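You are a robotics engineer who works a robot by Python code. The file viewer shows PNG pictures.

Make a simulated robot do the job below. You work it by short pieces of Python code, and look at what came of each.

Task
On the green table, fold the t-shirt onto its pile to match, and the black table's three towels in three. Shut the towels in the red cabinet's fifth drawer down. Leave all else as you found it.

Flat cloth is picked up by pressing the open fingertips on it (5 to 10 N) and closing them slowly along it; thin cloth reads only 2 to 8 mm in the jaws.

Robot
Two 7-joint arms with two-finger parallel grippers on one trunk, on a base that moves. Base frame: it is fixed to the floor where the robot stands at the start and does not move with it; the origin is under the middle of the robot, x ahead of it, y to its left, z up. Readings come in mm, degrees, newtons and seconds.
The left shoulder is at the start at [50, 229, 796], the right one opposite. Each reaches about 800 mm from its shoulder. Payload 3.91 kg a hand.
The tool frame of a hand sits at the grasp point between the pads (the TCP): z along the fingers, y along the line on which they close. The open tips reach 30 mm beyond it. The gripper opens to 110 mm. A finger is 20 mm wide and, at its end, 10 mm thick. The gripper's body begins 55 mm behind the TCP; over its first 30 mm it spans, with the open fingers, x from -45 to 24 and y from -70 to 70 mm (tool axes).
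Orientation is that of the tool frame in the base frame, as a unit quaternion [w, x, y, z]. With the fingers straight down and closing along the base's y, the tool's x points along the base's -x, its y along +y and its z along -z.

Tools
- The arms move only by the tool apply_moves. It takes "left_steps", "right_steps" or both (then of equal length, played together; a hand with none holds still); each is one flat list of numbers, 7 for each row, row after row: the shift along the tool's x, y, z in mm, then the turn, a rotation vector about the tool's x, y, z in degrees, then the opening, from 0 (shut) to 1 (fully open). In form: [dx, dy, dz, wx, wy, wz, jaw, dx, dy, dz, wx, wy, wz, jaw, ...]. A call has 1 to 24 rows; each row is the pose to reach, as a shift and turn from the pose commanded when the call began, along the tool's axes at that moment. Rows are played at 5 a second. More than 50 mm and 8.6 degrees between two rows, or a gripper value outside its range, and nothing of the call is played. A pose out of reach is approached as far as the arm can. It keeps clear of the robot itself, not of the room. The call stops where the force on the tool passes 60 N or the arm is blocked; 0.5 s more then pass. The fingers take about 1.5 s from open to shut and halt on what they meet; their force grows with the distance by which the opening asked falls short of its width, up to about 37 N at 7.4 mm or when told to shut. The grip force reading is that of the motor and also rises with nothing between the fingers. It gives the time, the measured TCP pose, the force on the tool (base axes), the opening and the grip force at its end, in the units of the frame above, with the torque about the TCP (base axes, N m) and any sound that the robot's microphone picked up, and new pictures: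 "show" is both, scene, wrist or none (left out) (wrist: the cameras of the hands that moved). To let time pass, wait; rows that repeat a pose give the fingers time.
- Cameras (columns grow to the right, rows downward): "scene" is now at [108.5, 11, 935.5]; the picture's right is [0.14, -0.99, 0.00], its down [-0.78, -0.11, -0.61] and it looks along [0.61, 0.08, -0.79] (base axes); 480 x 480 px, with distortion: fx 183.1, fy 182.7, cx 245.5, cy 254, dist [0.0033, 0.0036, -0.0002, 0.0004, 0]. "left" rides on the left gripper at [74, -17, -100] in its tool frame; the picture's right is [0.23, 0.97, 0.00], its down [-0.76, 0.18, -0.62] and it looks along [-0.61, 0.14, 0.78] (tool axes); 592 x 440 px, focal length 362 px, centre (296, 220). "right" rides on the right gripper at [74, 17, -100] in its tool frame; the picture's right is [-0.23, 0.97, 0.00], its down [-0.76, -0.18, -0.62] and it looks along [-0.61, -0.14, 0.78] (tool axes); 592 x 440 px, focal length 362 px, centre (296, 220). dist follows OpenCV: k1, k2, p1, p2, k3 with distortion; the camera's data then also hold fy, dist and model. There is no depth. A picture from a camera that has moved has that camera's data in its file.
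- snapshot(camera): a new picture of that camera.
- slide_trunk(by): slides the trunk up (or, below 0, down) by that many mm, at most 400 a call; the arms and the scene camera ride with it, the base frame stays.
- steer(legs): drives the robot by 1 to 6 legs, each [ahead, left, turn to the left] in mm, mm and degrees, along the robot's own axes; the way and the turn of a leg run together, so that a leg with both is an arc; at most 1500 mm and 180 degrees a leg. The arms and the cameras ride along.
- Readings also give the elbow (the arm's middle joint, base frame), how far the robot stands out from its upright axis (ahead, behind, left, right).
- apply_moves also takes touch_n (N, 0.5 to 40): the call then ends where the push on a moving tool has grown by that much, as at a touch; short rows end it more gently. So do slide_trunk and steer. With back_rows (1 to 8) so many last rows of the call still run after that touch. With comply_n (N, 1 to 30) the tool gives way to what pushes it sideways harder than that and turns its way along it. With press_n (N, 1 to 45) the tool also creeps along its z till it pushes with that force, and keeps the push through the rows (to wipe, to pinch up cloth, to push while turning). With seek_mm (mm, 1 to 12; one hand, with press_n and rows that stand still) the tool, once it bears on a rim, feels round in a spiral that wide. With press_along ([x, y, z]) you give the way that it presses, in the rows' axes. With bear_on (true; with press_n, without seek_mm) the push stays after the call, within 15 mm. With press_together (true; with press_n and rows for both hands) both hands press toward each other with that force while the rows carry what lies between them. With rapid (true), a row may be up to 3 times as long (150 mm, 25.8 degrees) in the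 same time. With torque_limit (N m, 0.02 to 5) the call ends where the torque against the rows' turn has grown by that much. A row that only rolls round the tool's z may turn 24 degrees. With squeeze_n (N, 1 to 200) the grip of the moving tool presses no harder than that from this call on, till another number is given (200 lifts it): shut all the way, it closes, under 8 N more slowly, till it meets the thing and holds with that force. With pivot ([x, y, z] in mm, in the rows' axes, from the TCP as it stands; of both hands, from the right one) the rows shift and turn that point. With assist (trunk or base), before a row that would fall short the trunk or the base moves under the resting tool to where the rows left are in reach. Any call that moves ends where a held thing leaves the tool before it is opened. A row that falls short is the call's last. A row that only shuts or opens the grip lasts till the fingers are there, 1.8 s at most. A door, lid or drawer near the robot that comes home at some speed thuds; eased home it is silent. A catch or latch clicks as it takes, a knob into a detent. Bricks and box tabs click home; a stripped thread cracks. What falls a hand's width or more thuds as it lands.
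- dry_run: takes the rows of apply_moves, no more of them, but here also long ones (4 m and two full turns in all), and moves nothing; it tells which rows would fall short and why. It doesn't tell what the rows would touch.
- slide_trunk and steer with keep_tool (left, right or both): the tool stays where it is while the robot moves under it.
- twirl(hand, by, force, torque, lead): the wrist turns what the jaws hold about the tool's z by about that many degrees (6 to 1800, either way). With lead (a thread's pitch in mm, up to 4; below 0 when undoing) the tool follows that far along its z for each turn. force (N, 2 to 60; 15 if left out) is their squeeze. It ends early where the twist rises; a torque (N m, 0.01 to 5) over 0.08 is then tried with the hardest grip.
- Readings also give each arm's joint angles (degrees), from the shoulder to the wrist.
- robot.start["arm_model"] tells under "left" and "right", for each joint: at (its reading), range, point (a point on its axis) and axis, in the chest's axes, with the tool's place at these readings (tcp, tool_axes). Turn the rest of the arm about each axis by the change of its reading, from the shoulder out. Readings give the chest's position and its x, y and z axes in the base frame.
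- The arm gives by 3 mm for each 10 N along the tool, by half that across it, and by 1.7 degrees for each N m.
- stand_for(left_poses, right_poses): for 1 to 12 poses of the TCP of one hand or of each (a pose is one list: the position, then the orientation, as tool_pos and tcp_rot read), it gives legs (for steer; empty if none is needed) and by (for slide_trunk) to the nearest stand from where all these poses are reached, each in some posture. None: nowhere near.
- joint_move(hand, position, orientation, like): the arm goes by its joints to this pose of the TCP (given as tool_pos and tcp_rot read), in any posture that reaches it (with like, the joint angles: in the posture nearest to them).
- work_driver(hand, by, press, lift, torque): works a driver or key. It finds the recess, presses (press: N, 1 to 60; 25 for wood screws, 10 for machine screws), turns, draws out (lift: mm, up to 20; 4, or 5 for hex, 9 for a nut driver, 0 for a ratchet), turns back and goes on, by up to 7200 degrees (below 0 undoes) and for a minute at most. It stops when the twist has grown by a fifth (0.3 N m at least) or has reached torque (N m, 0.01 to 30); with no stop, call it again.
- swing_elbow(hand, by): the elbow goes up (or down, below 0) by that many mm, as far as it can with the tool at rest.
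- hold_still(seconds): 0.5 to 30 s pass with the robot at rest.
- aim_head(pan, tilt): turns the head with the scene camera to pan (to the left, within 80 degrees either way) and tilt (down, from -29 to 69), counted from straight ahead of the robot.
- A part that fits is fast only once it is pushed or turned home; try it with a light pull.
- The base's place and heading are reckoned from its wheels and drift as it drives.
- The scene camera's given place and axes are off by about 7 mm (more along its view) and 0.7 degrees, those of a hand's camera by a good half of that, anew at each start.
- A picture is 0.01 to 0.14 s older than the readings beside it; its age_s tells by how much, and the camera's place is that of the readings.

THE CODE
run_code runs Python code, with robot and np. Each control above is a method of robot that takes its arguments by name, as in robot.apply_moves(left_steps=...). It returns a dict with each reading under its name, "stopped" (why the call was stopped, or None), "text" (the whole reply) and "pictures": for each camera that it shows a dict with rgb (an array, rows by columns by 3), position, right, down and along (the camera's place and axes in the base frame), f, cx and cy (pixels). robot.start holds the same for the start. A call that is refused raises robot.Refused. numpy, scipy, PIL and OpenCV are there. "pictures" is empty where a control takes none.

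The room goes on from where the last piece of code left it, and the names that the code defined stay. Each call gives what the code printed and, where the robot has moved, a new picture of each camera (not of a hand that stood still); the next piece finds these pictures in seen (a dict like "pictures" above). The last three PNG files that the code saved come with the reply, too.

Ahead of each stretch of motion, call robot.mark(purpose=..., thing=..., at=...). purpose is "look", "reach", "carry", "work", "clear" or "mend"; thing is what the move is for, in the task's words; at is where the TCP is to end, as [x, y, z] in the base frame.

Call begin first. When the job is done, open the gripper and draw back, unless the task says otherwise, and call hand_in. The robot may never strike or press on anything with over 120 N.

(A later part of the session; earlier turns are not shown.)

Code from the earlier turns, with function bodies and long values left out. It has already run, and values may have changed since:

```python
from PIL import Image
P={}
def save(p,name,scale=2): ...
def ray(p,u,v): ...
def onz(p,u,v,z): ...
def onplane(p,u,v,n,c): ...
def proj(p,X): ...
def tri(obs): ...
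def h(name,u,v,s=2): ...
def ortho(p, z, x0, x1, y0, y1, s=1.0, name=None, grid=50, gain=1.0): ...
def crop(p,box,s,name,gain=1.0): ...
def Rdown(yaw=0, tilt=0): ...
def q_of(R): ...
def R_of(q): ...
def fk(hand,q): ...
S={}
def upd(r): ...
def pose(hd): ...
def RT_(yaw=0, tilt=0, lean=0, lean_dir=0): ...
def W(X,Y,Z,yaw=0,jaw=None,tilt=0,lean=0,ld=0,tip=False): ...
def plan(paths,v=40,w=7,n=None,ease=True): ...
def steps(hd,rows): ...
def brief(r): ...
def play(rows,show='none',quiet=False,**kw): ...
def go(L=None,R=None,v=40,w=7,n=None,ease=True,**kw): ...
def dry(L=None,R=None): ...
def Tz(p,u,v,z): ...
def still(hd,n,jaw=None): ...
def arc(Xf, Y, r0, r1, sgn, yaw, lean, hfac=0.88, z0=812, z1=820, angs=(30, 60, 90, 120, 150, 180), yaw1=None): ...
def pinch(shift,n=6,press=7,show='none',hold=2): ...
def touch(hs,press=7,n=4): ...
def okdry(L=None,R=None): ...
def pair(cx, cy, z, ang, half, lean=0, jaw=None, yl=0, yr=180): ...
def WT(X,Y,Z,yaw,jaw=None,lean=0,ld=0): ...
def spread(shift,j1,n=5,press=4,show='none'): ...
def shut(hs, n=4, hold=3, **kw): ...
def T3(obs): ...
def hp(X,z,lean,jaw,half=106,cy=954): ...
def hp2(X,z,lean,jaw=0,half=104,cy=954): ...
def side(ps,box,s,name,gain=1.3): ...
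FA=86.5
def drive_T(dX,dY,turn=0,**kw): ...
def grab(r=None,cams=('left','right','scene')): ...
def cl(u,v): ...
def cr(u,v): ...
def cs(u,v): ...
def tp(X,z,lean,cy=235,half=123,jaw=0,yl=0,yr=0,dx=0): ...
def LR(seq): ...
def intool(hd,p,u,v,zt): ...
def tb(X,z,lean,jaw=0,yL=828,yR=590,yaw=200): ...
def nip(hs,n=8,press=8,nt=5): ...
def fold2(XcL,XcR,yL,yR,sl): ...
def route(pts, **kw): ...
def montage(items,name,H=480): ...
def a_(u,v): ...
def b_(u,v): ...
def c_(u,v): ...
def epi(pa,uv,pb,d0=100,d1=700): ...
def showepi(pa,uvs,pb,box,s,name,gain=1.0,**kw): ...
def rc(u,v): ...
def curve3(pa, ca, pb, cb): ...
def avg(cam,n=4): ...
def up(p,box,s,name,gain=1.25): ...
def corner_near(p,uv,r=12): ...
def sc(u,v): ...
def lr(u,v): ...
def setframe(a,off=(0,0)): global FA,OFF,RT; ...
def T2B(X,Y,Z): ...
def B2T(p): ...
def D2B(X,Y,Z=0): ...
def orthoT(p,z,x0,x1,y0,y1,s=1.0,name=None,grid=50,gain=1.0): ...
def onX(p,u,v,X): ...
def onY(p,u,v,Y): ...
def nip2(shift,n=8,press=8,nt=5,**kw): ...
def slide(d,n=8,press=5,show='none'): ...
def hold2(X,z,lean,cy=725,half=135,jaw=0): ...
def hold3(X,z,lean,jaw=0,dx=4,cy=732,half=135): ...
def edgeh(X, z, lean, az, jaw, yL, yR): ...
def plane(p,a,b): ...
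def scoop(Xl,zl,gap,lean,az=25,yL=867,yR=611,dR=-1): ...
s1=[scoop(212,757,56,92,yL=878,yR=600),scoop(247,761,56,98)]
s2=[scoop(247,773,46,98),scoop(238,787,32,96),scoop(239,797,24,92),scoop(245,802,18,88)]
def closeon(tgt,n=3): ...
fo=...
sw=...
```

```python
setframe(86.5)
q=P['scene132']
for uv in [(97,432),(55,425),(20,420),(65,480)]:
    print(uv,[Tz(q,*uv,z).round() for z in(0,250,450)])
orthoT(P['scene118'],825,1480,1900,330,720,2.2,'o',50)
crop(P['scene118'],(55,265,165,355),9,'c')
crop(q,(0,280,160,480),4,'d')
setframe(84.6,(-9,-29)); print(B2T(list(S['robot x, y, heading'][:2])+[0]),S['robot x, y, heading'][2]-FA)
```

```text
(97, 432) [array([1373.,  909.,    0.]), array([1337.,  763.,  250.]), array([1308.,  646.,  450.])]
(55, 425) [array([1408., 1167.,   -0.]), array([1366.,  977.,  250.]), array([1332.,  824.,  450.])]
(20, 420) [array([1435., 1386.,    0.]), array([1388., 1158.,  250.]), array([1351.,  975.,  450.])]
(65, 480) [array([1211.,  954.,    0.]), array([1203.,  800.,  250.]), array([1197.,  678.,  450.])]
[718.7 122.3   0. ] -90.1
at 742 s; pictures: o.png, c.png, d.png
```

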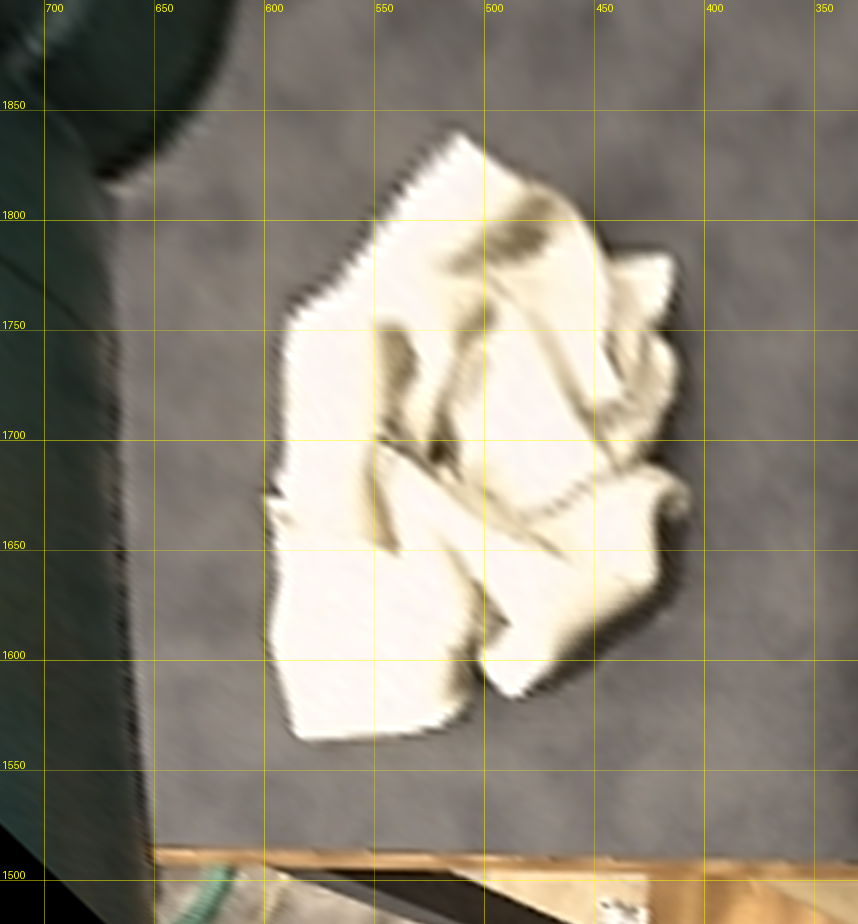

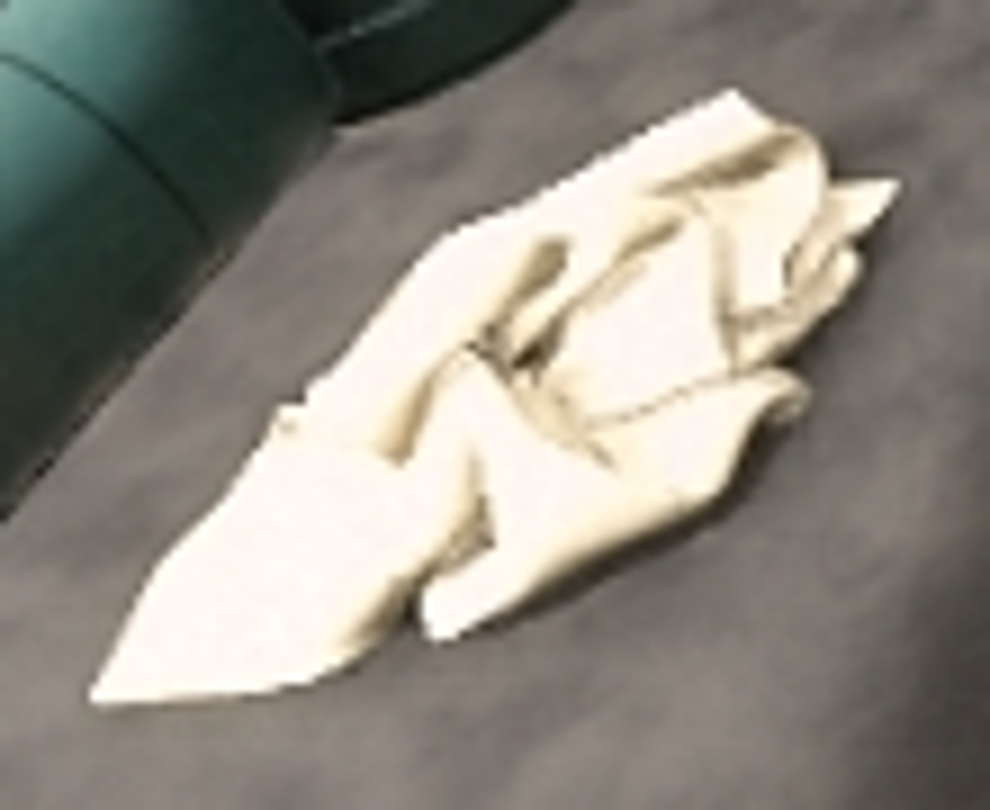

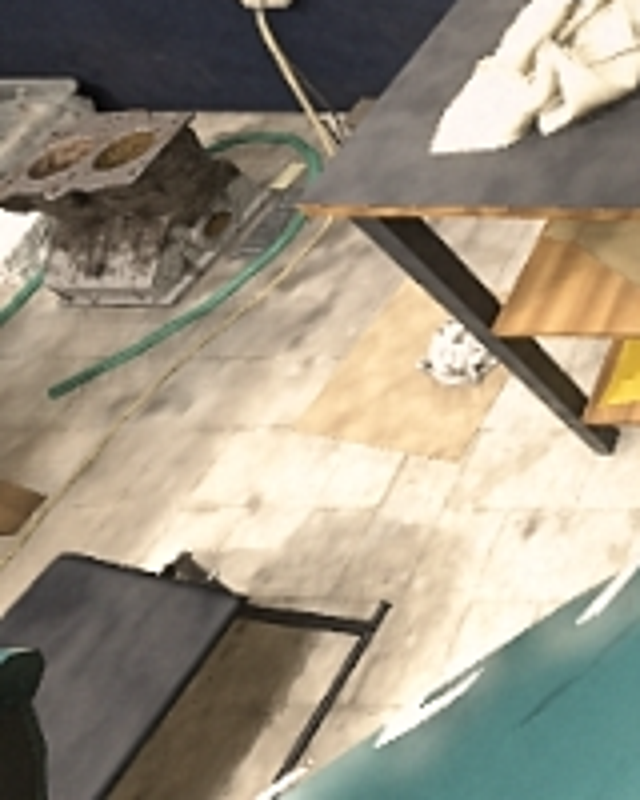

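```python
robot.mark(purpose='reach',thing='white towel',at=[float(x) for x in T2B(1670,580,1030)])
r=route([(1150,400,0)])
grab(r); avg('scene',3); avg('left',2); avg('right',2)
save(P['scene'],'s',2); save(P['left'],'l',1.6); save(P['right'],'r',1.6)
```

```text
left T [1661.7  580.8 1028. ] F [-0.3, -0.4, -0.2] gap 42.6 grip 0.0 q [ 116   41 -111  102   93  -74  -30] elb [1420.  818. 1237.]
right T [1664.7  270.9 1028.3] F [0.4, 0.1, 0.3] gap 42.6 grip 0.0 q [ 117   33 -112   99   95  -72  -26] elb [1445.   19. 1250.]
t 747.8 stopped: None ['stops so far: 2', 'cut short: leg 1']
base [1147.4  399.5 1135.2] heading 0.20000000000000284 [560.0, 300.0, 490.0, 450.0]
pics 140
at 748 s; pictures: scene, right, left, s.png, l.png, r.png
```

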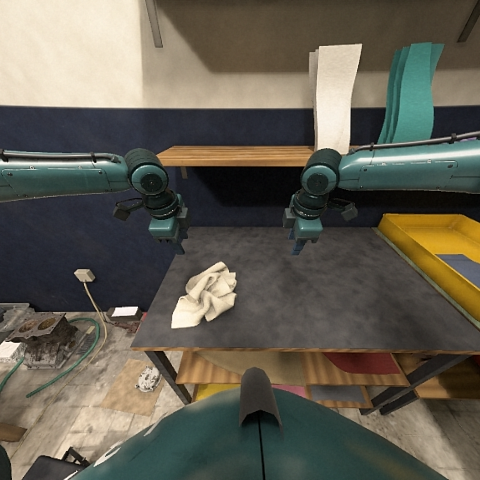

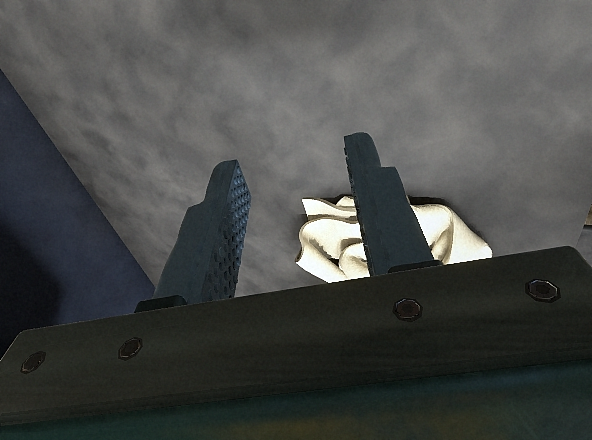

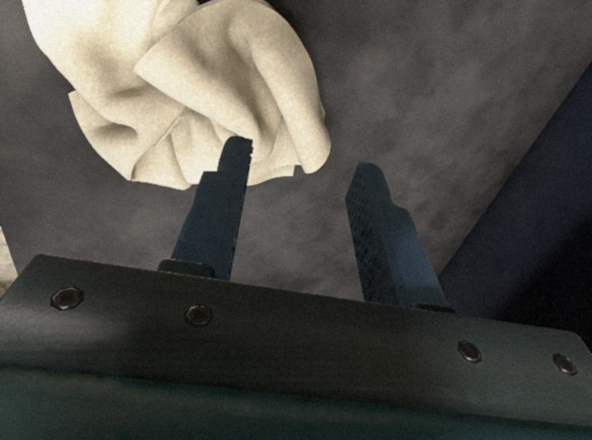

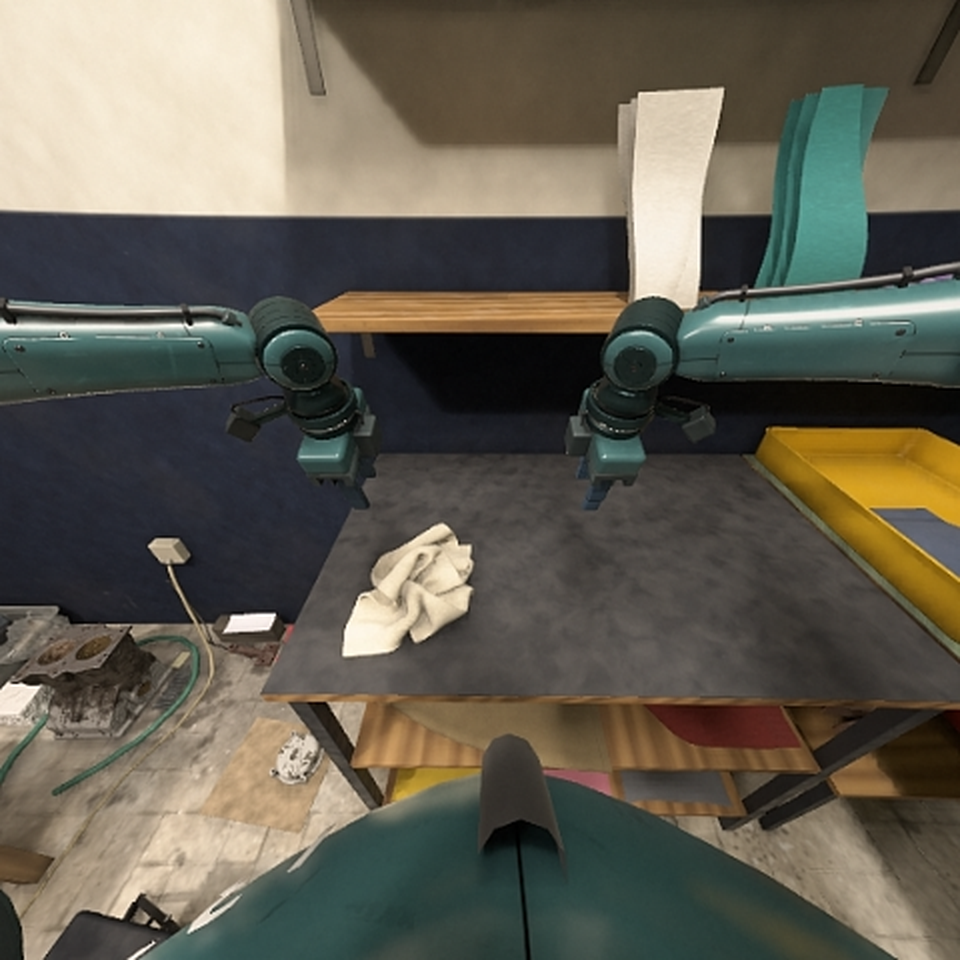

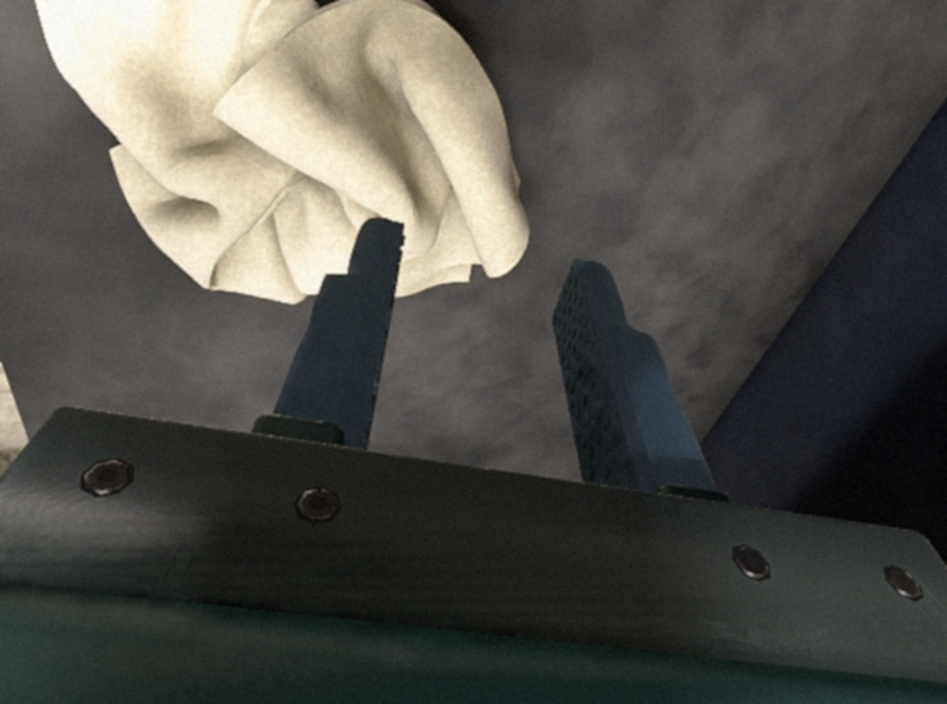

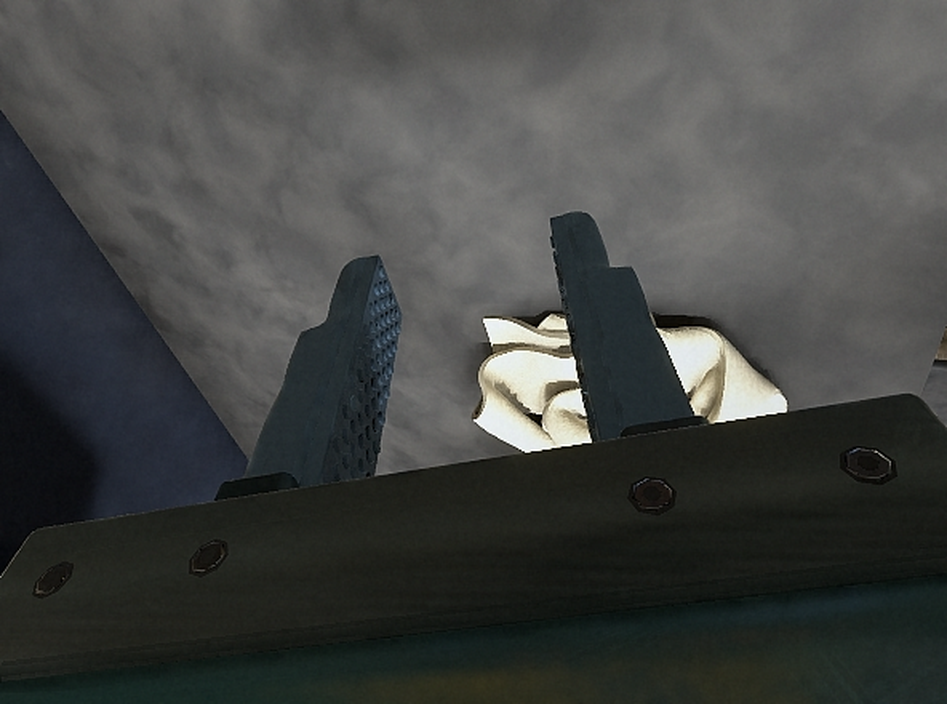

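```python
def enh(p,box,s,name,lo=120,hi=255):
    a=np.clip((p['rgb'].astype(float)-lo)/(hi-lo),0,1)*255
    im=Image.fromarray(a.astype(np.uint8)).crop(box); im.resize((int(im.width*s),int(im.height*s)),Image.BICUBIC).save(name+'.png')
avg('scene',6); avg('left',5); avg('right',3)
enh(P['scene'],(162,252,246,336),12,'s',70,250)
enh(P['left'],(10,0,350,210),3.2,'l',50,250)
enh(P['right'],(280,180,510,300),5,'r',60,255)
print(Tz(P['scene'],171.5,328,812),T3([(P['left'],294,175),(P['right'],302,199)]),T3([(P['left'],68,93),(P['scene'],207,321+3)]),T3([(P['left'],134,70),(P['scene'],187,288+3)]))
```

```text
[1546.   610.6  812. ] (array([1771.,  445.,  798.]), [1.5, 1.5]) (array([1561.,  517.,  804.]), [3.2, 3.2]) (array([1611.,  571.,  890.]), [3.5, 3.5])
at 748 s; pictures: s.png, l.png, r.png
```

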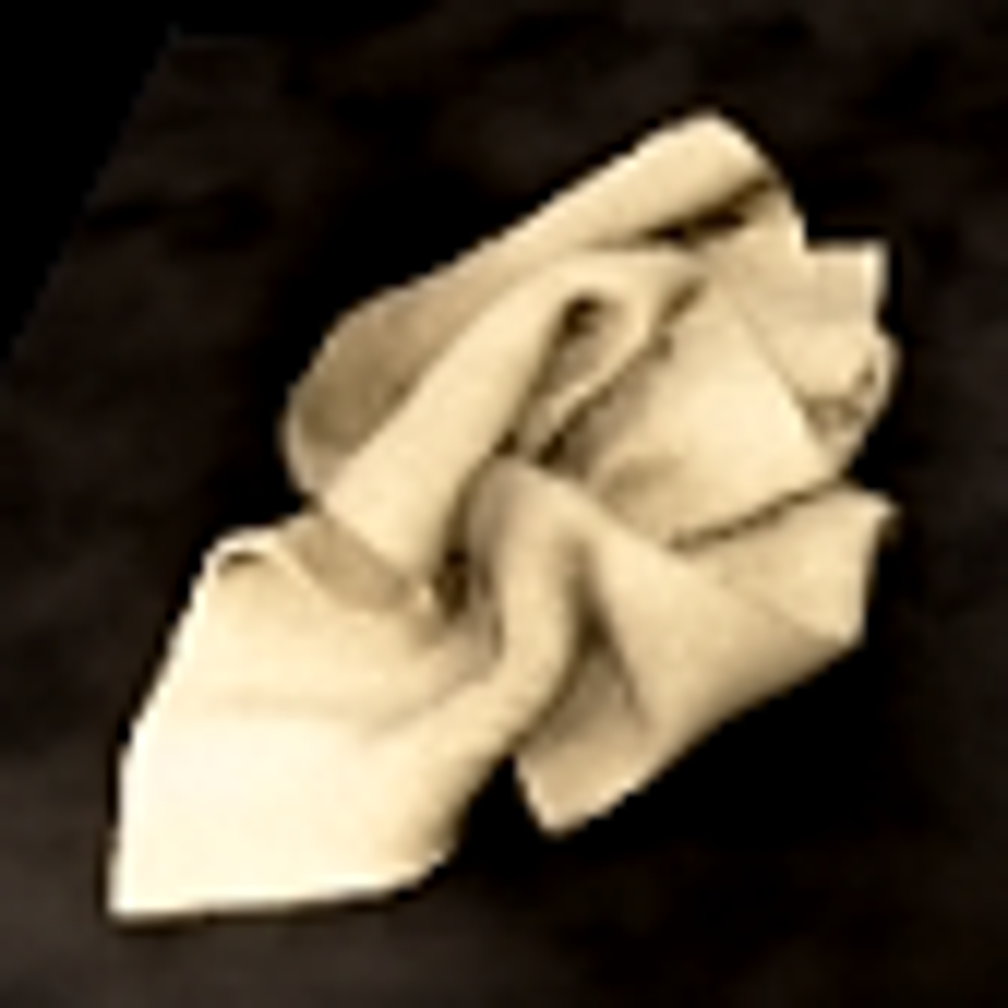

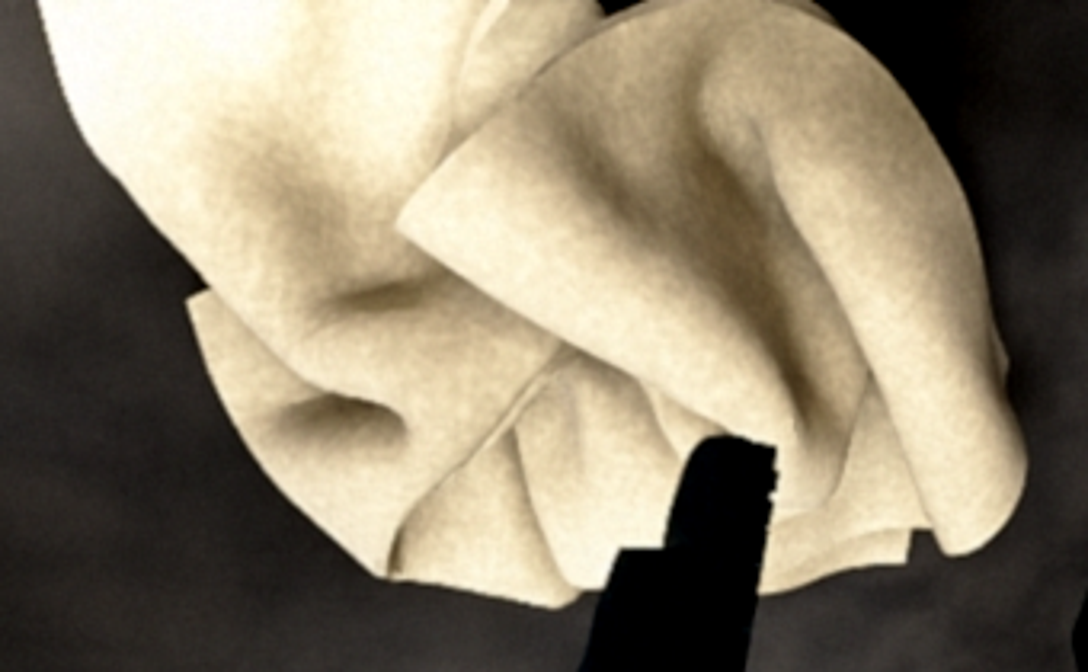

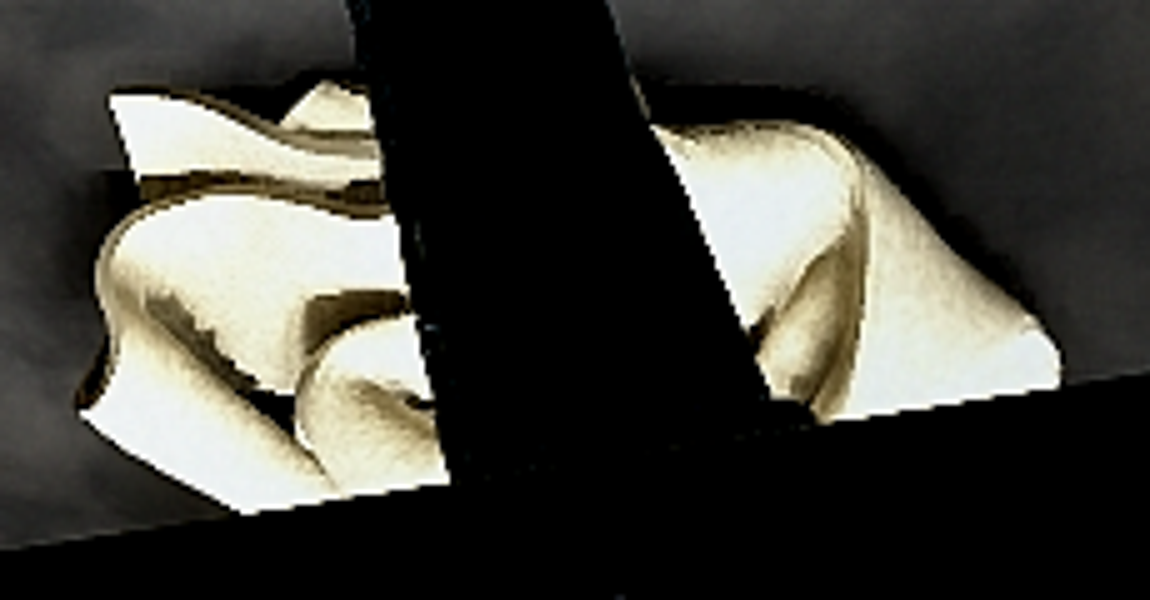

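```python
Ll=[WT(1600,590,950,-45,0.41,lean=8),WT(1556,578,868,0,0.42)]
if okdry(Ll):
    robot.mark(purpose='reach',thing='white towel corner',at=[float(x) for x in WT(1556,578,805,0)[0]])
    r=go(L=Ll,v=28,w=7,show='both'); grab(r); avg('left',3)
    orthoT(P['left'],805,1490,1690,470,690,4,'o',10); save(P['left'],'l',1.6)
```

```text
left T [1555.9  578.1  898. ] F [-0.1, -0.4, 0.0] gap 45.2 grip 0.2 q [ 106   43 -119  114   94  -69   67] elb [1426.  830. 1192.]
right T [1664.6  271.6 1028.5] F [0.1, 0.1, 0.3] gap 42.6 grip 0.2 q [ 117   33 -112   99   95  -72  -26] elb [1445.   19. 1250.]
t 751.2 stopped: None ["left joints allow a turn about the tool's z of: [240.0, -110.0]", 'stops so far: 2']
pics 141
at 751 s; pictures: scene, left, o.png, l.png
```

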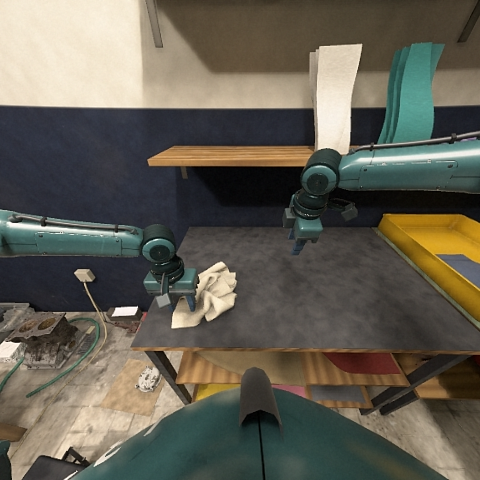

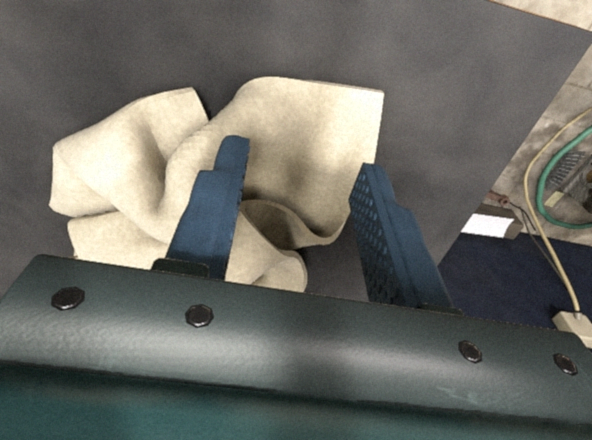

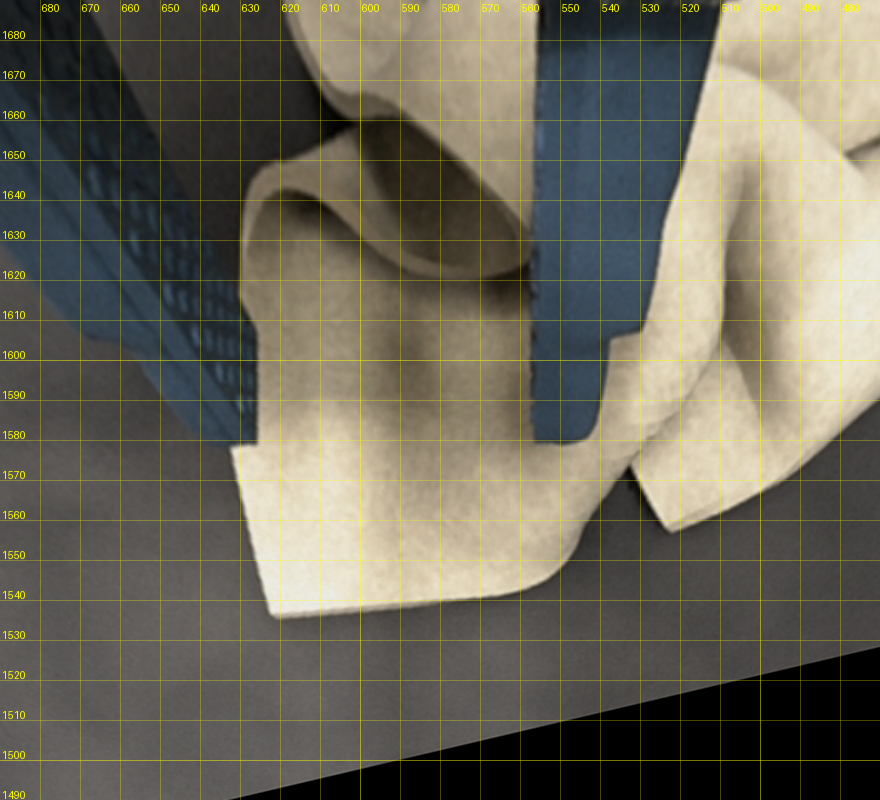

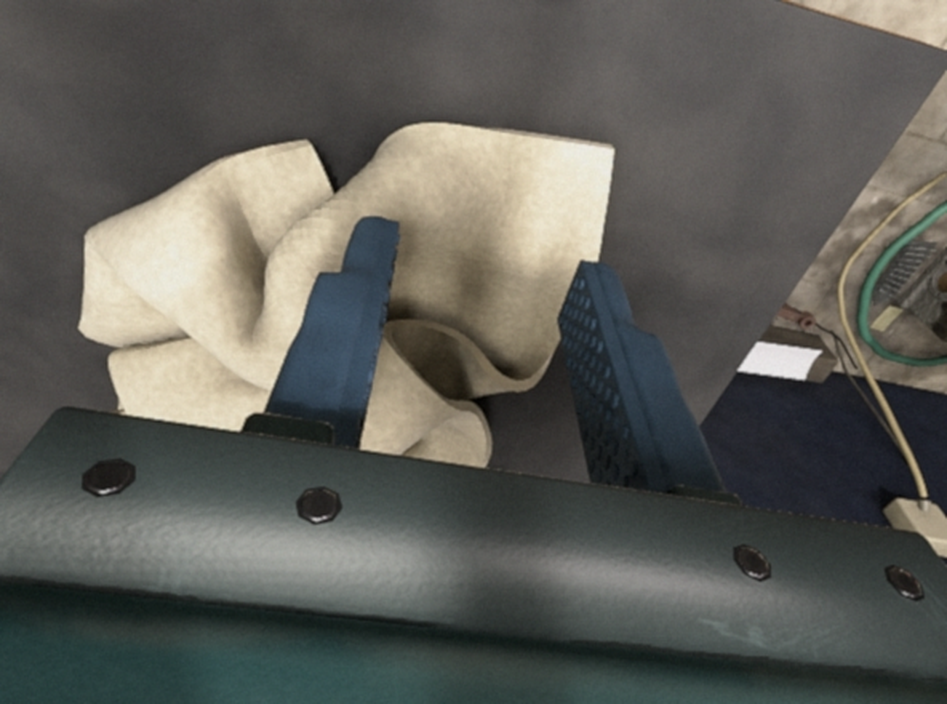

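```python
r=go(L=[WT(1552,590,830,4,0.37),WT(1552,590,809,4,0.37)],v=22,w=7,quiet=True)
ok=nip(['left'])
print(ok); grab(); save(P['left'],'l',1.6)
```

```text
left T [1552.5  589.8  832.5] F [0.4, -1.6, 7.1] gap 40.3 grip 2.2 q [  99   43 -123  112   86  -62   72] elb [1434.  827. 1162.]
right T [1664.4  271.5 1028.6] F [0.1, 0.1, 0.3] gap 42.6 grip 0.0 q [ 117   33 -112   99   95  -72  -26] elb [1445.   20. 1250.]
t 753.8 stopped: None ["left joints allow a turn about the tool's z of: [240.0, -100.0]", 'stops so far: 2']
left T [1552.5  589.7  832.4] F [-0.2, 0.4, 7.5] gap 6.8 grip 4.9 q [  99   42 -123  112   86  -63   72] elb [1434.  827. 1162.]
right T [1664.5  271.4 1028.6] F [0.2, 0.1, 0.2] gap 42.6 grip 0.0 q [ 117   33 -111   99   95  -72  -26] elb [1445.   20. 1250.]
t 756.2 stopped: None ["left joints allow a turn about the tool's z of: [240.0, -100.0]", 'stops so far: 2']
True
pics 142
at 756 s; pictures: scene, left, l.png
```

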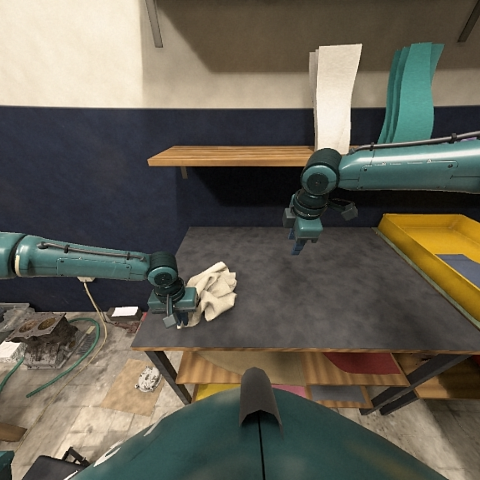

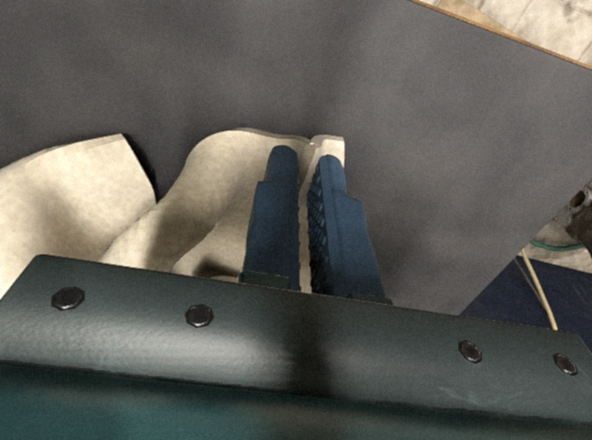

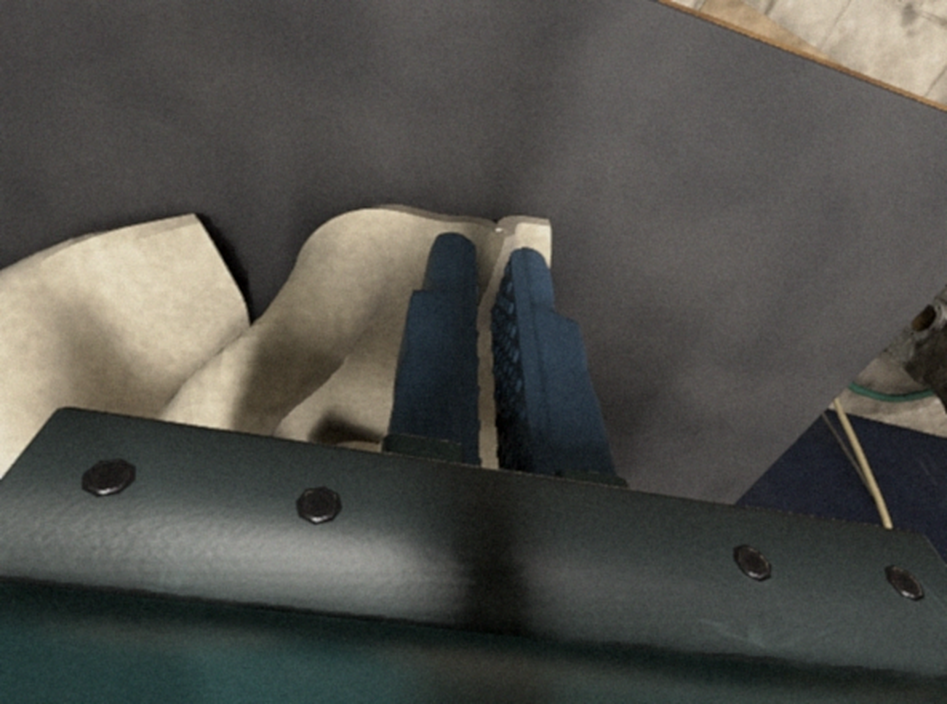

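```python
r=play({'left':[(pose('left')[0]+[0,0,dz],pose('left')[1],0.0) for dz in(0.5,1,2,4)]})
if S['left_finger_gap']>1.5:
    Ll=[WT(1548,615,850,4,0),WT(1535,700,890,4,0)]
    Rr=[WT(1630,330,975,55,0.38,lean=10),WT(1575,420,940,20,0.37)]
    if okdry(Ll,Rr):
        robot.mark(purpose='carry',thing='white towel',at=[float(x) for x in Ll[-1][0]])
        r=go(Ll,Rr,v=18,w=6,show='both'); grab(r); avg('scene',4); avg('right',2)
        enh(P['scene'],(110,245,260,345),7,'s',50,250); save(P['left'],'l',1.6); save(P['right'],'r',1.6)
```

```text
left T [1551.9  590.1  833.2] F [-0.3, 1.1, 2.6] gap 4.2 grip 37.1 q [  99   43 -123  112   86  -63   72] elb [1434.  829. 1162.]
right T [1664.7  271.5 1028.7] F [0.1, -0.1, 0.3] gap 42.6 grip 0.1 q [ 117   33 -111   99   95  -72  -26] elb [1445.   20. 1250.]
t 757.6 stopped: None ["left joints allow a turn about the tool's z of: [240.0, -100.0]", 'stops so far: 2']
left T [1535.1  699.7  919.1] F [0.2, -0.3, -0.2] gap 4.2 grip 36.8 q [ 112   66 -122  118   93  -76   53] elb [1330.  906. 1180.]
right T [1575.2  418.8  969.9] F [0.2, 0.0, 0.3] gap 42.6 grip 0.0 q [ 111    9 -110   93  111  -73   56] elb [1491.  142. 1240.]
t 761.4 stopped: None ["left joints allow a turn about the tool's z of: [220.0, -120.0]", "right joints allow a turn about the tool's z of: [140.0, -230.0]", 'stops so far: 2']
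pics 143
at 761 s; pictures: scene, right, left, s.png, l.png, r.png
```

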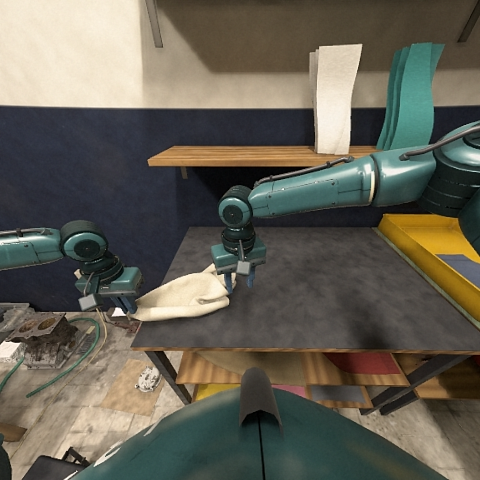

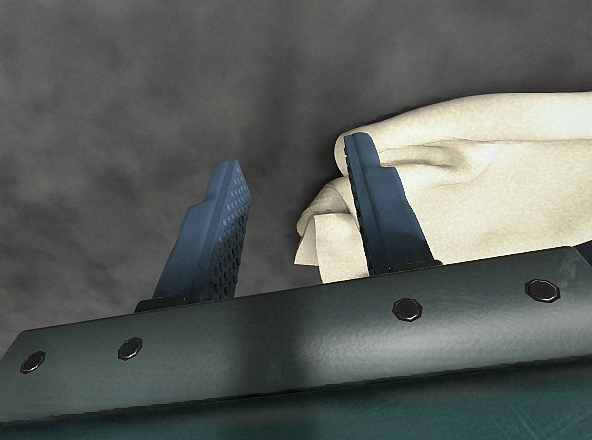

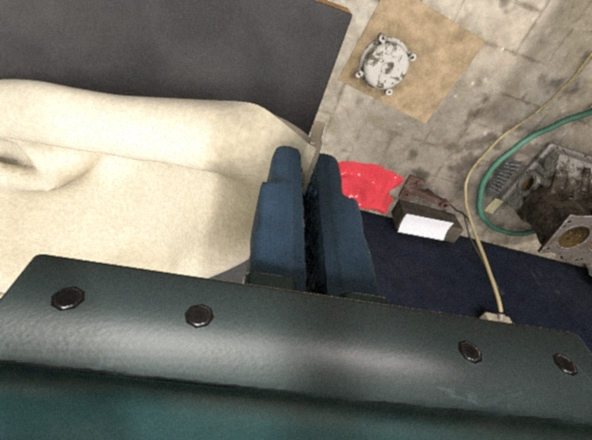

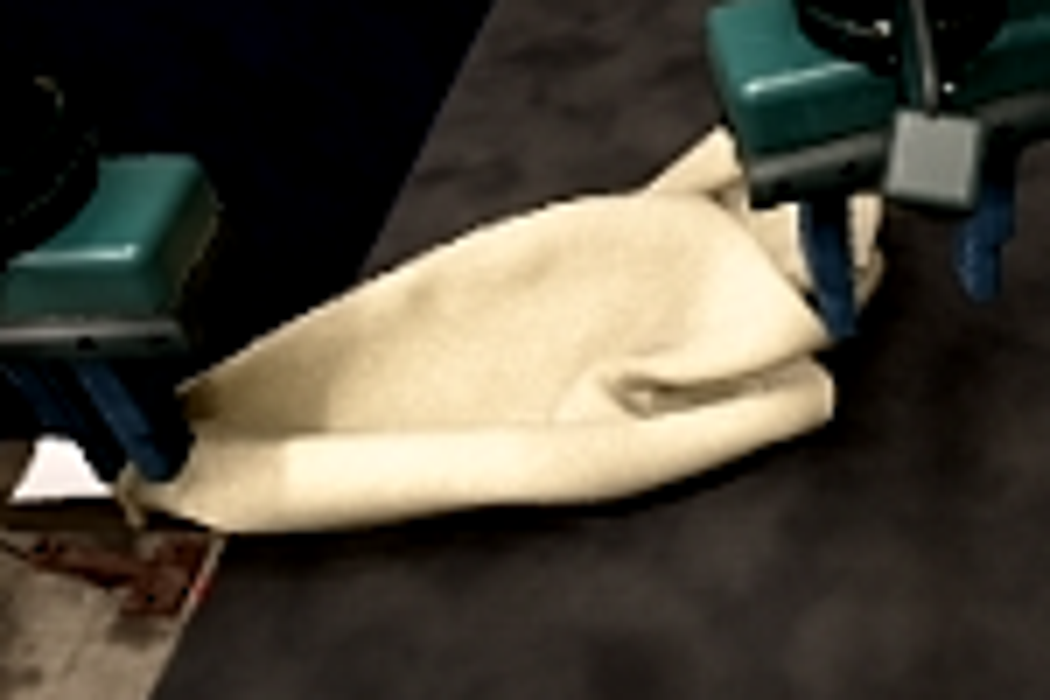

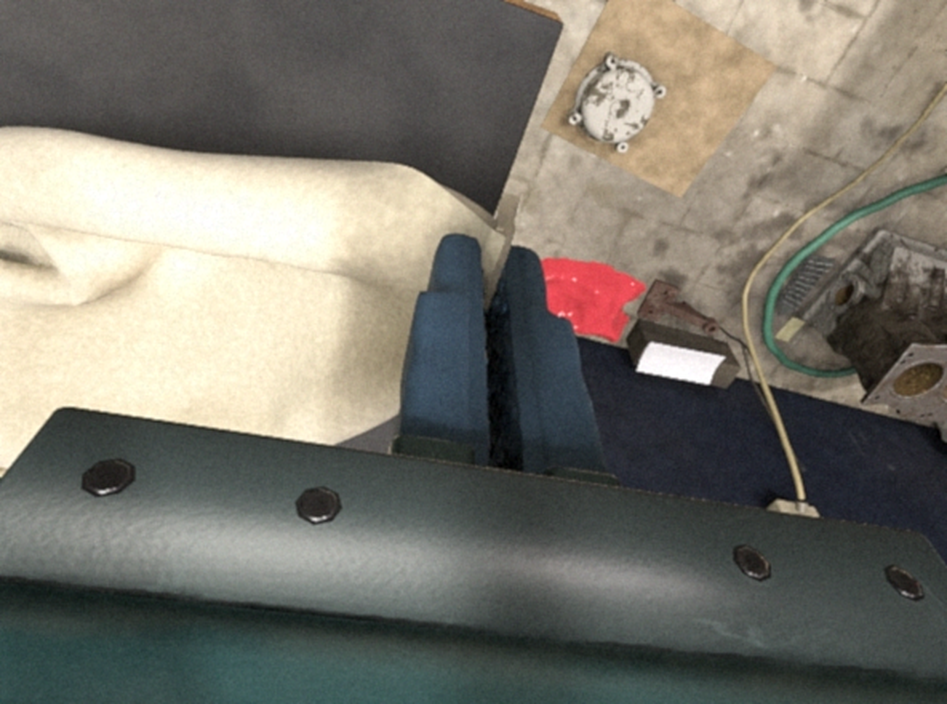

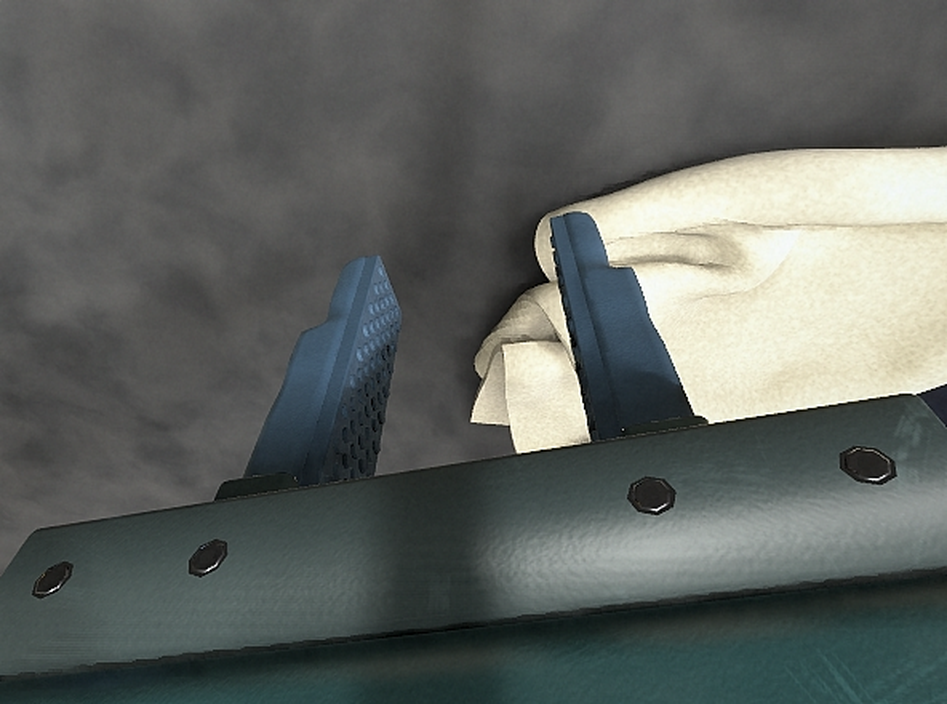

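```python
robot.mark(purpose='carry',thing='white towel',at=[float(x) for x in WT(1700,520,1325,0,0,lean=46)[0]])
r=upd(robot.slide_trunk(by=145)); brief(r)
Ll=[WT(1600,640,1130,3,0,lean=18),WT(1665,565,1245,0,0,lean=36),WT(1700,520,1335,0,0,lean=46)]
Rr=[WT(1570,340,1075,45,0.42,lean=25,ld=50),WT(1560,310,1070,60,0.47,lean=52,ld=60),WT(1560,320,1075,62,0.5,lean=80,ld=62)]
if okdry(Ll,Rr):
    r=go(Ll,Rr,v=18,w=6); robot.hold_still(seconds=1.5)
    grab(); 
    up(P['right'],(0,0,592,440),1.8,'r',1.0); crop(P['scene'],(120,150,320,360),5,'s',1.0); save(P['left'],'l',1.4)
```

```text
left T [1535.   699.9 1063.8] F [-0.3, -0.2, -0.5] gap 4.2 grip 37.2 q [ 114   66 -123  118   93  -76   53] elb [1329.  906. 1326.]
right T [1575.6  418.8 1114.2] F [0.2, 0.1, 0.3] gap 42.6 grip 0.0 q [ 112    9 -111   92  111  -73   56] elb [1490.  143. 1386.]
t 763.8 stopped: None ['stops so far: 2']
left T [1678.1  521.2 1356.8] F [-1.4, -0.1, -2.3] gap 4.2 grip 37.2 q [ 132   34 -104  102   83  -75   69] elb [1400.  785. 1456.]
right T [1545.6  294.4 1081. ] F [0.3, 0.6, 0.3] gap 54.3 grip 0.0 q [ 46  69 -78 127  28   4  32] elb [1296. -112. 1195.]
t 769.6 stopped: None ["left joints allow a turn about the tool's z of: [240.0, -100.0]", "right joints allow a turn about the tool's z of: [180.0, -300.0]", 'stops so far: 2']
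pics 144
at 772 s; pictures: scene, right, left, r.png, s.png, l.png
```

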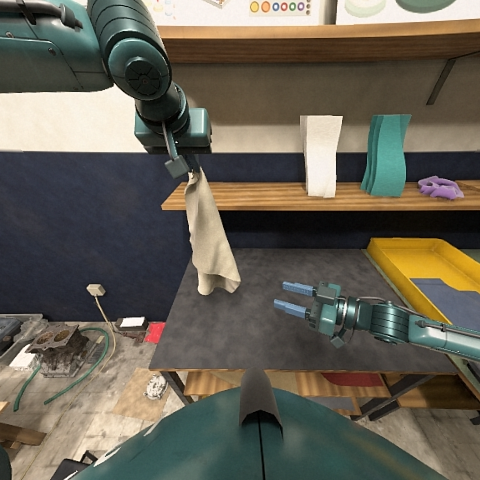

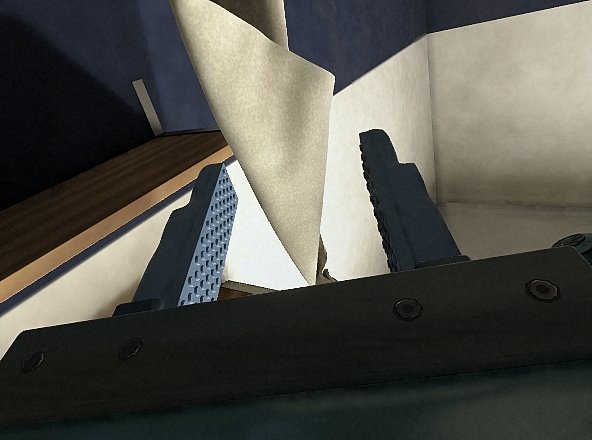

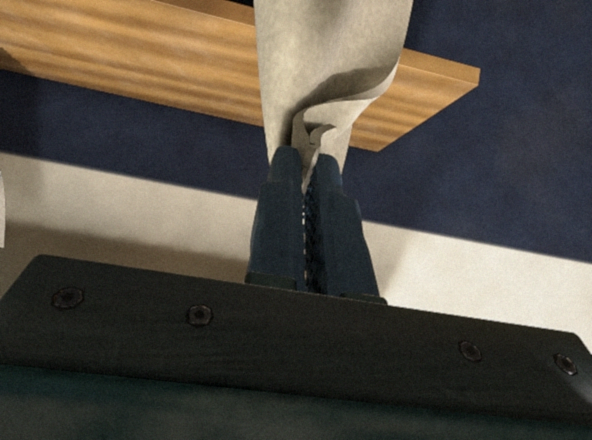

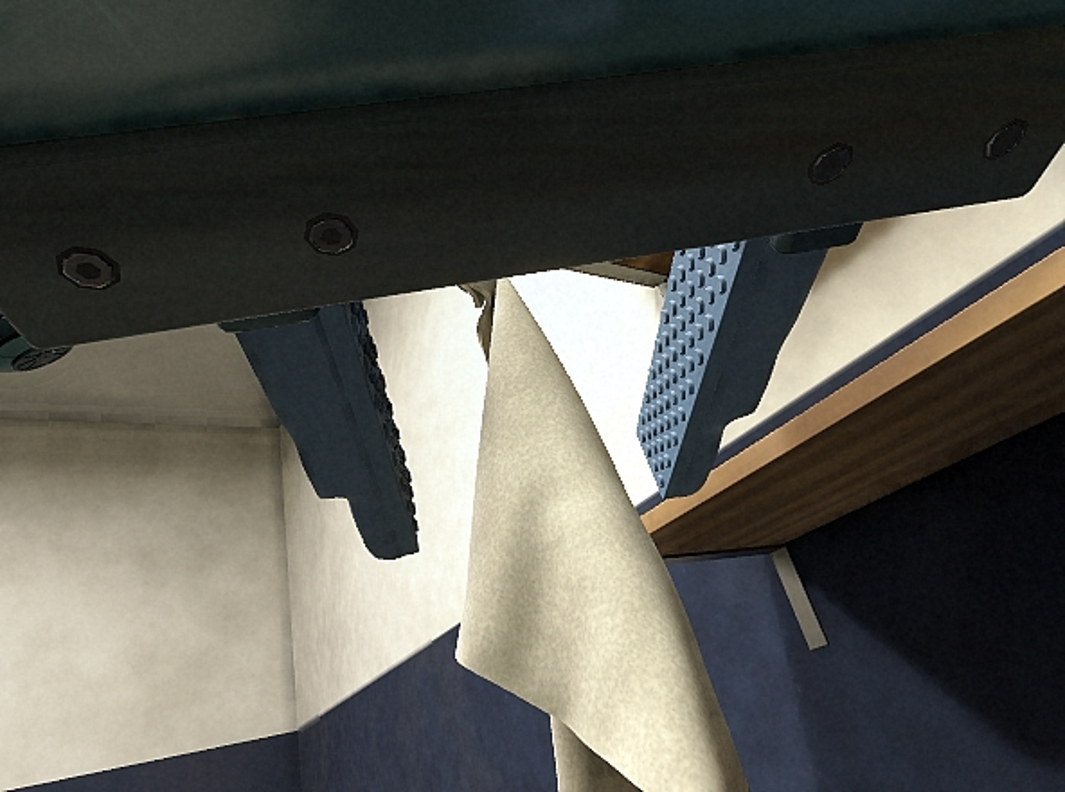

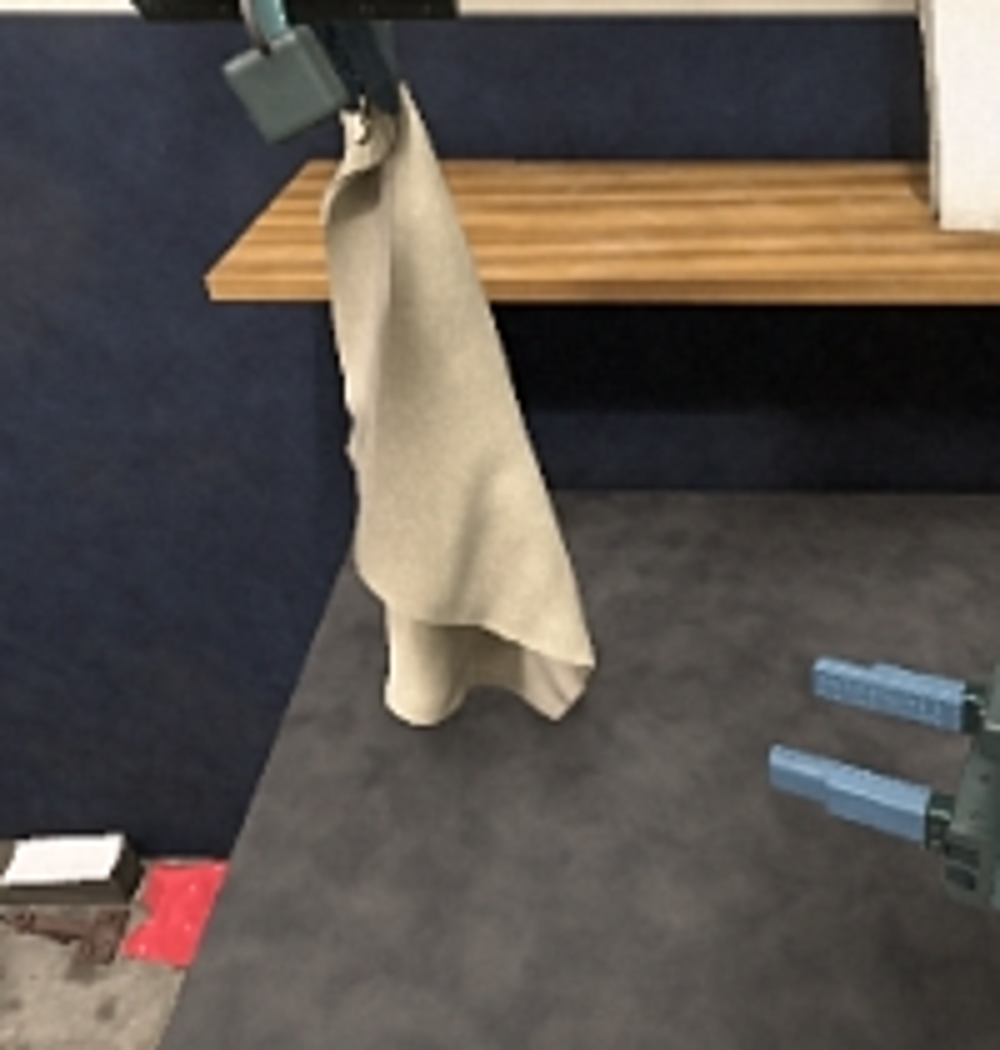

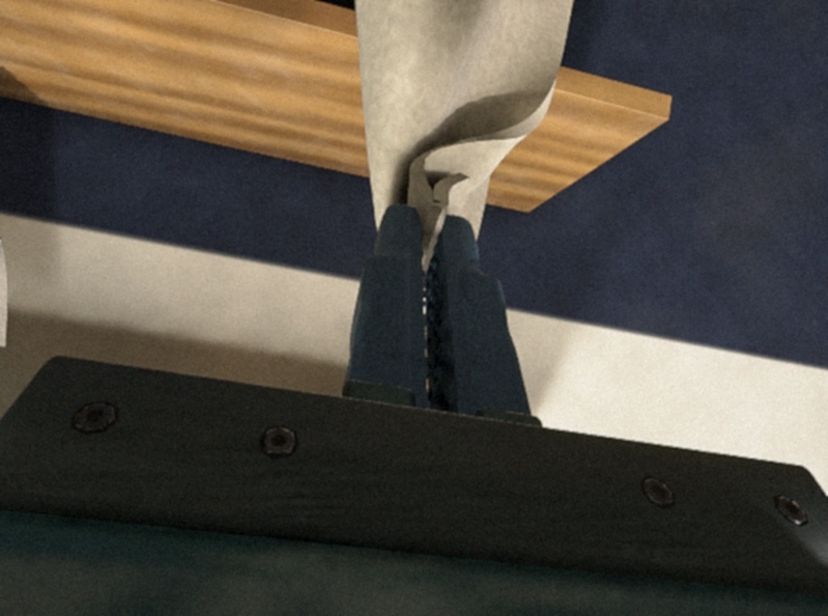

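```python
grab(); avg('scene',4)
enh(P['scene'],(170,160,250,305),8,'s',30,230)
up(P['right'],(160,0,360,300),3.6,'r',1.1)
showepi(P['right'],[(334,75),(290,50),(250,25),(330,130),(325,200)],P['scene'],(170,160,250,305),8,'e',1.1)
for k in (('right',(334,75),(191.5,268+3)),):
    X,e=tri([(P['right'],*k[1]),(P['scene'],*k[2])]); p,R=pose('left'); print(B2T(X),e,np.linalg.norm(X-p-30*R[:,2]))
```

```text
pics 145
[1653.1  558.  1077.2] [0.2, 0.2] 265.57380996703483
at 778 s; pictures: s.png, r.png, e.png
```

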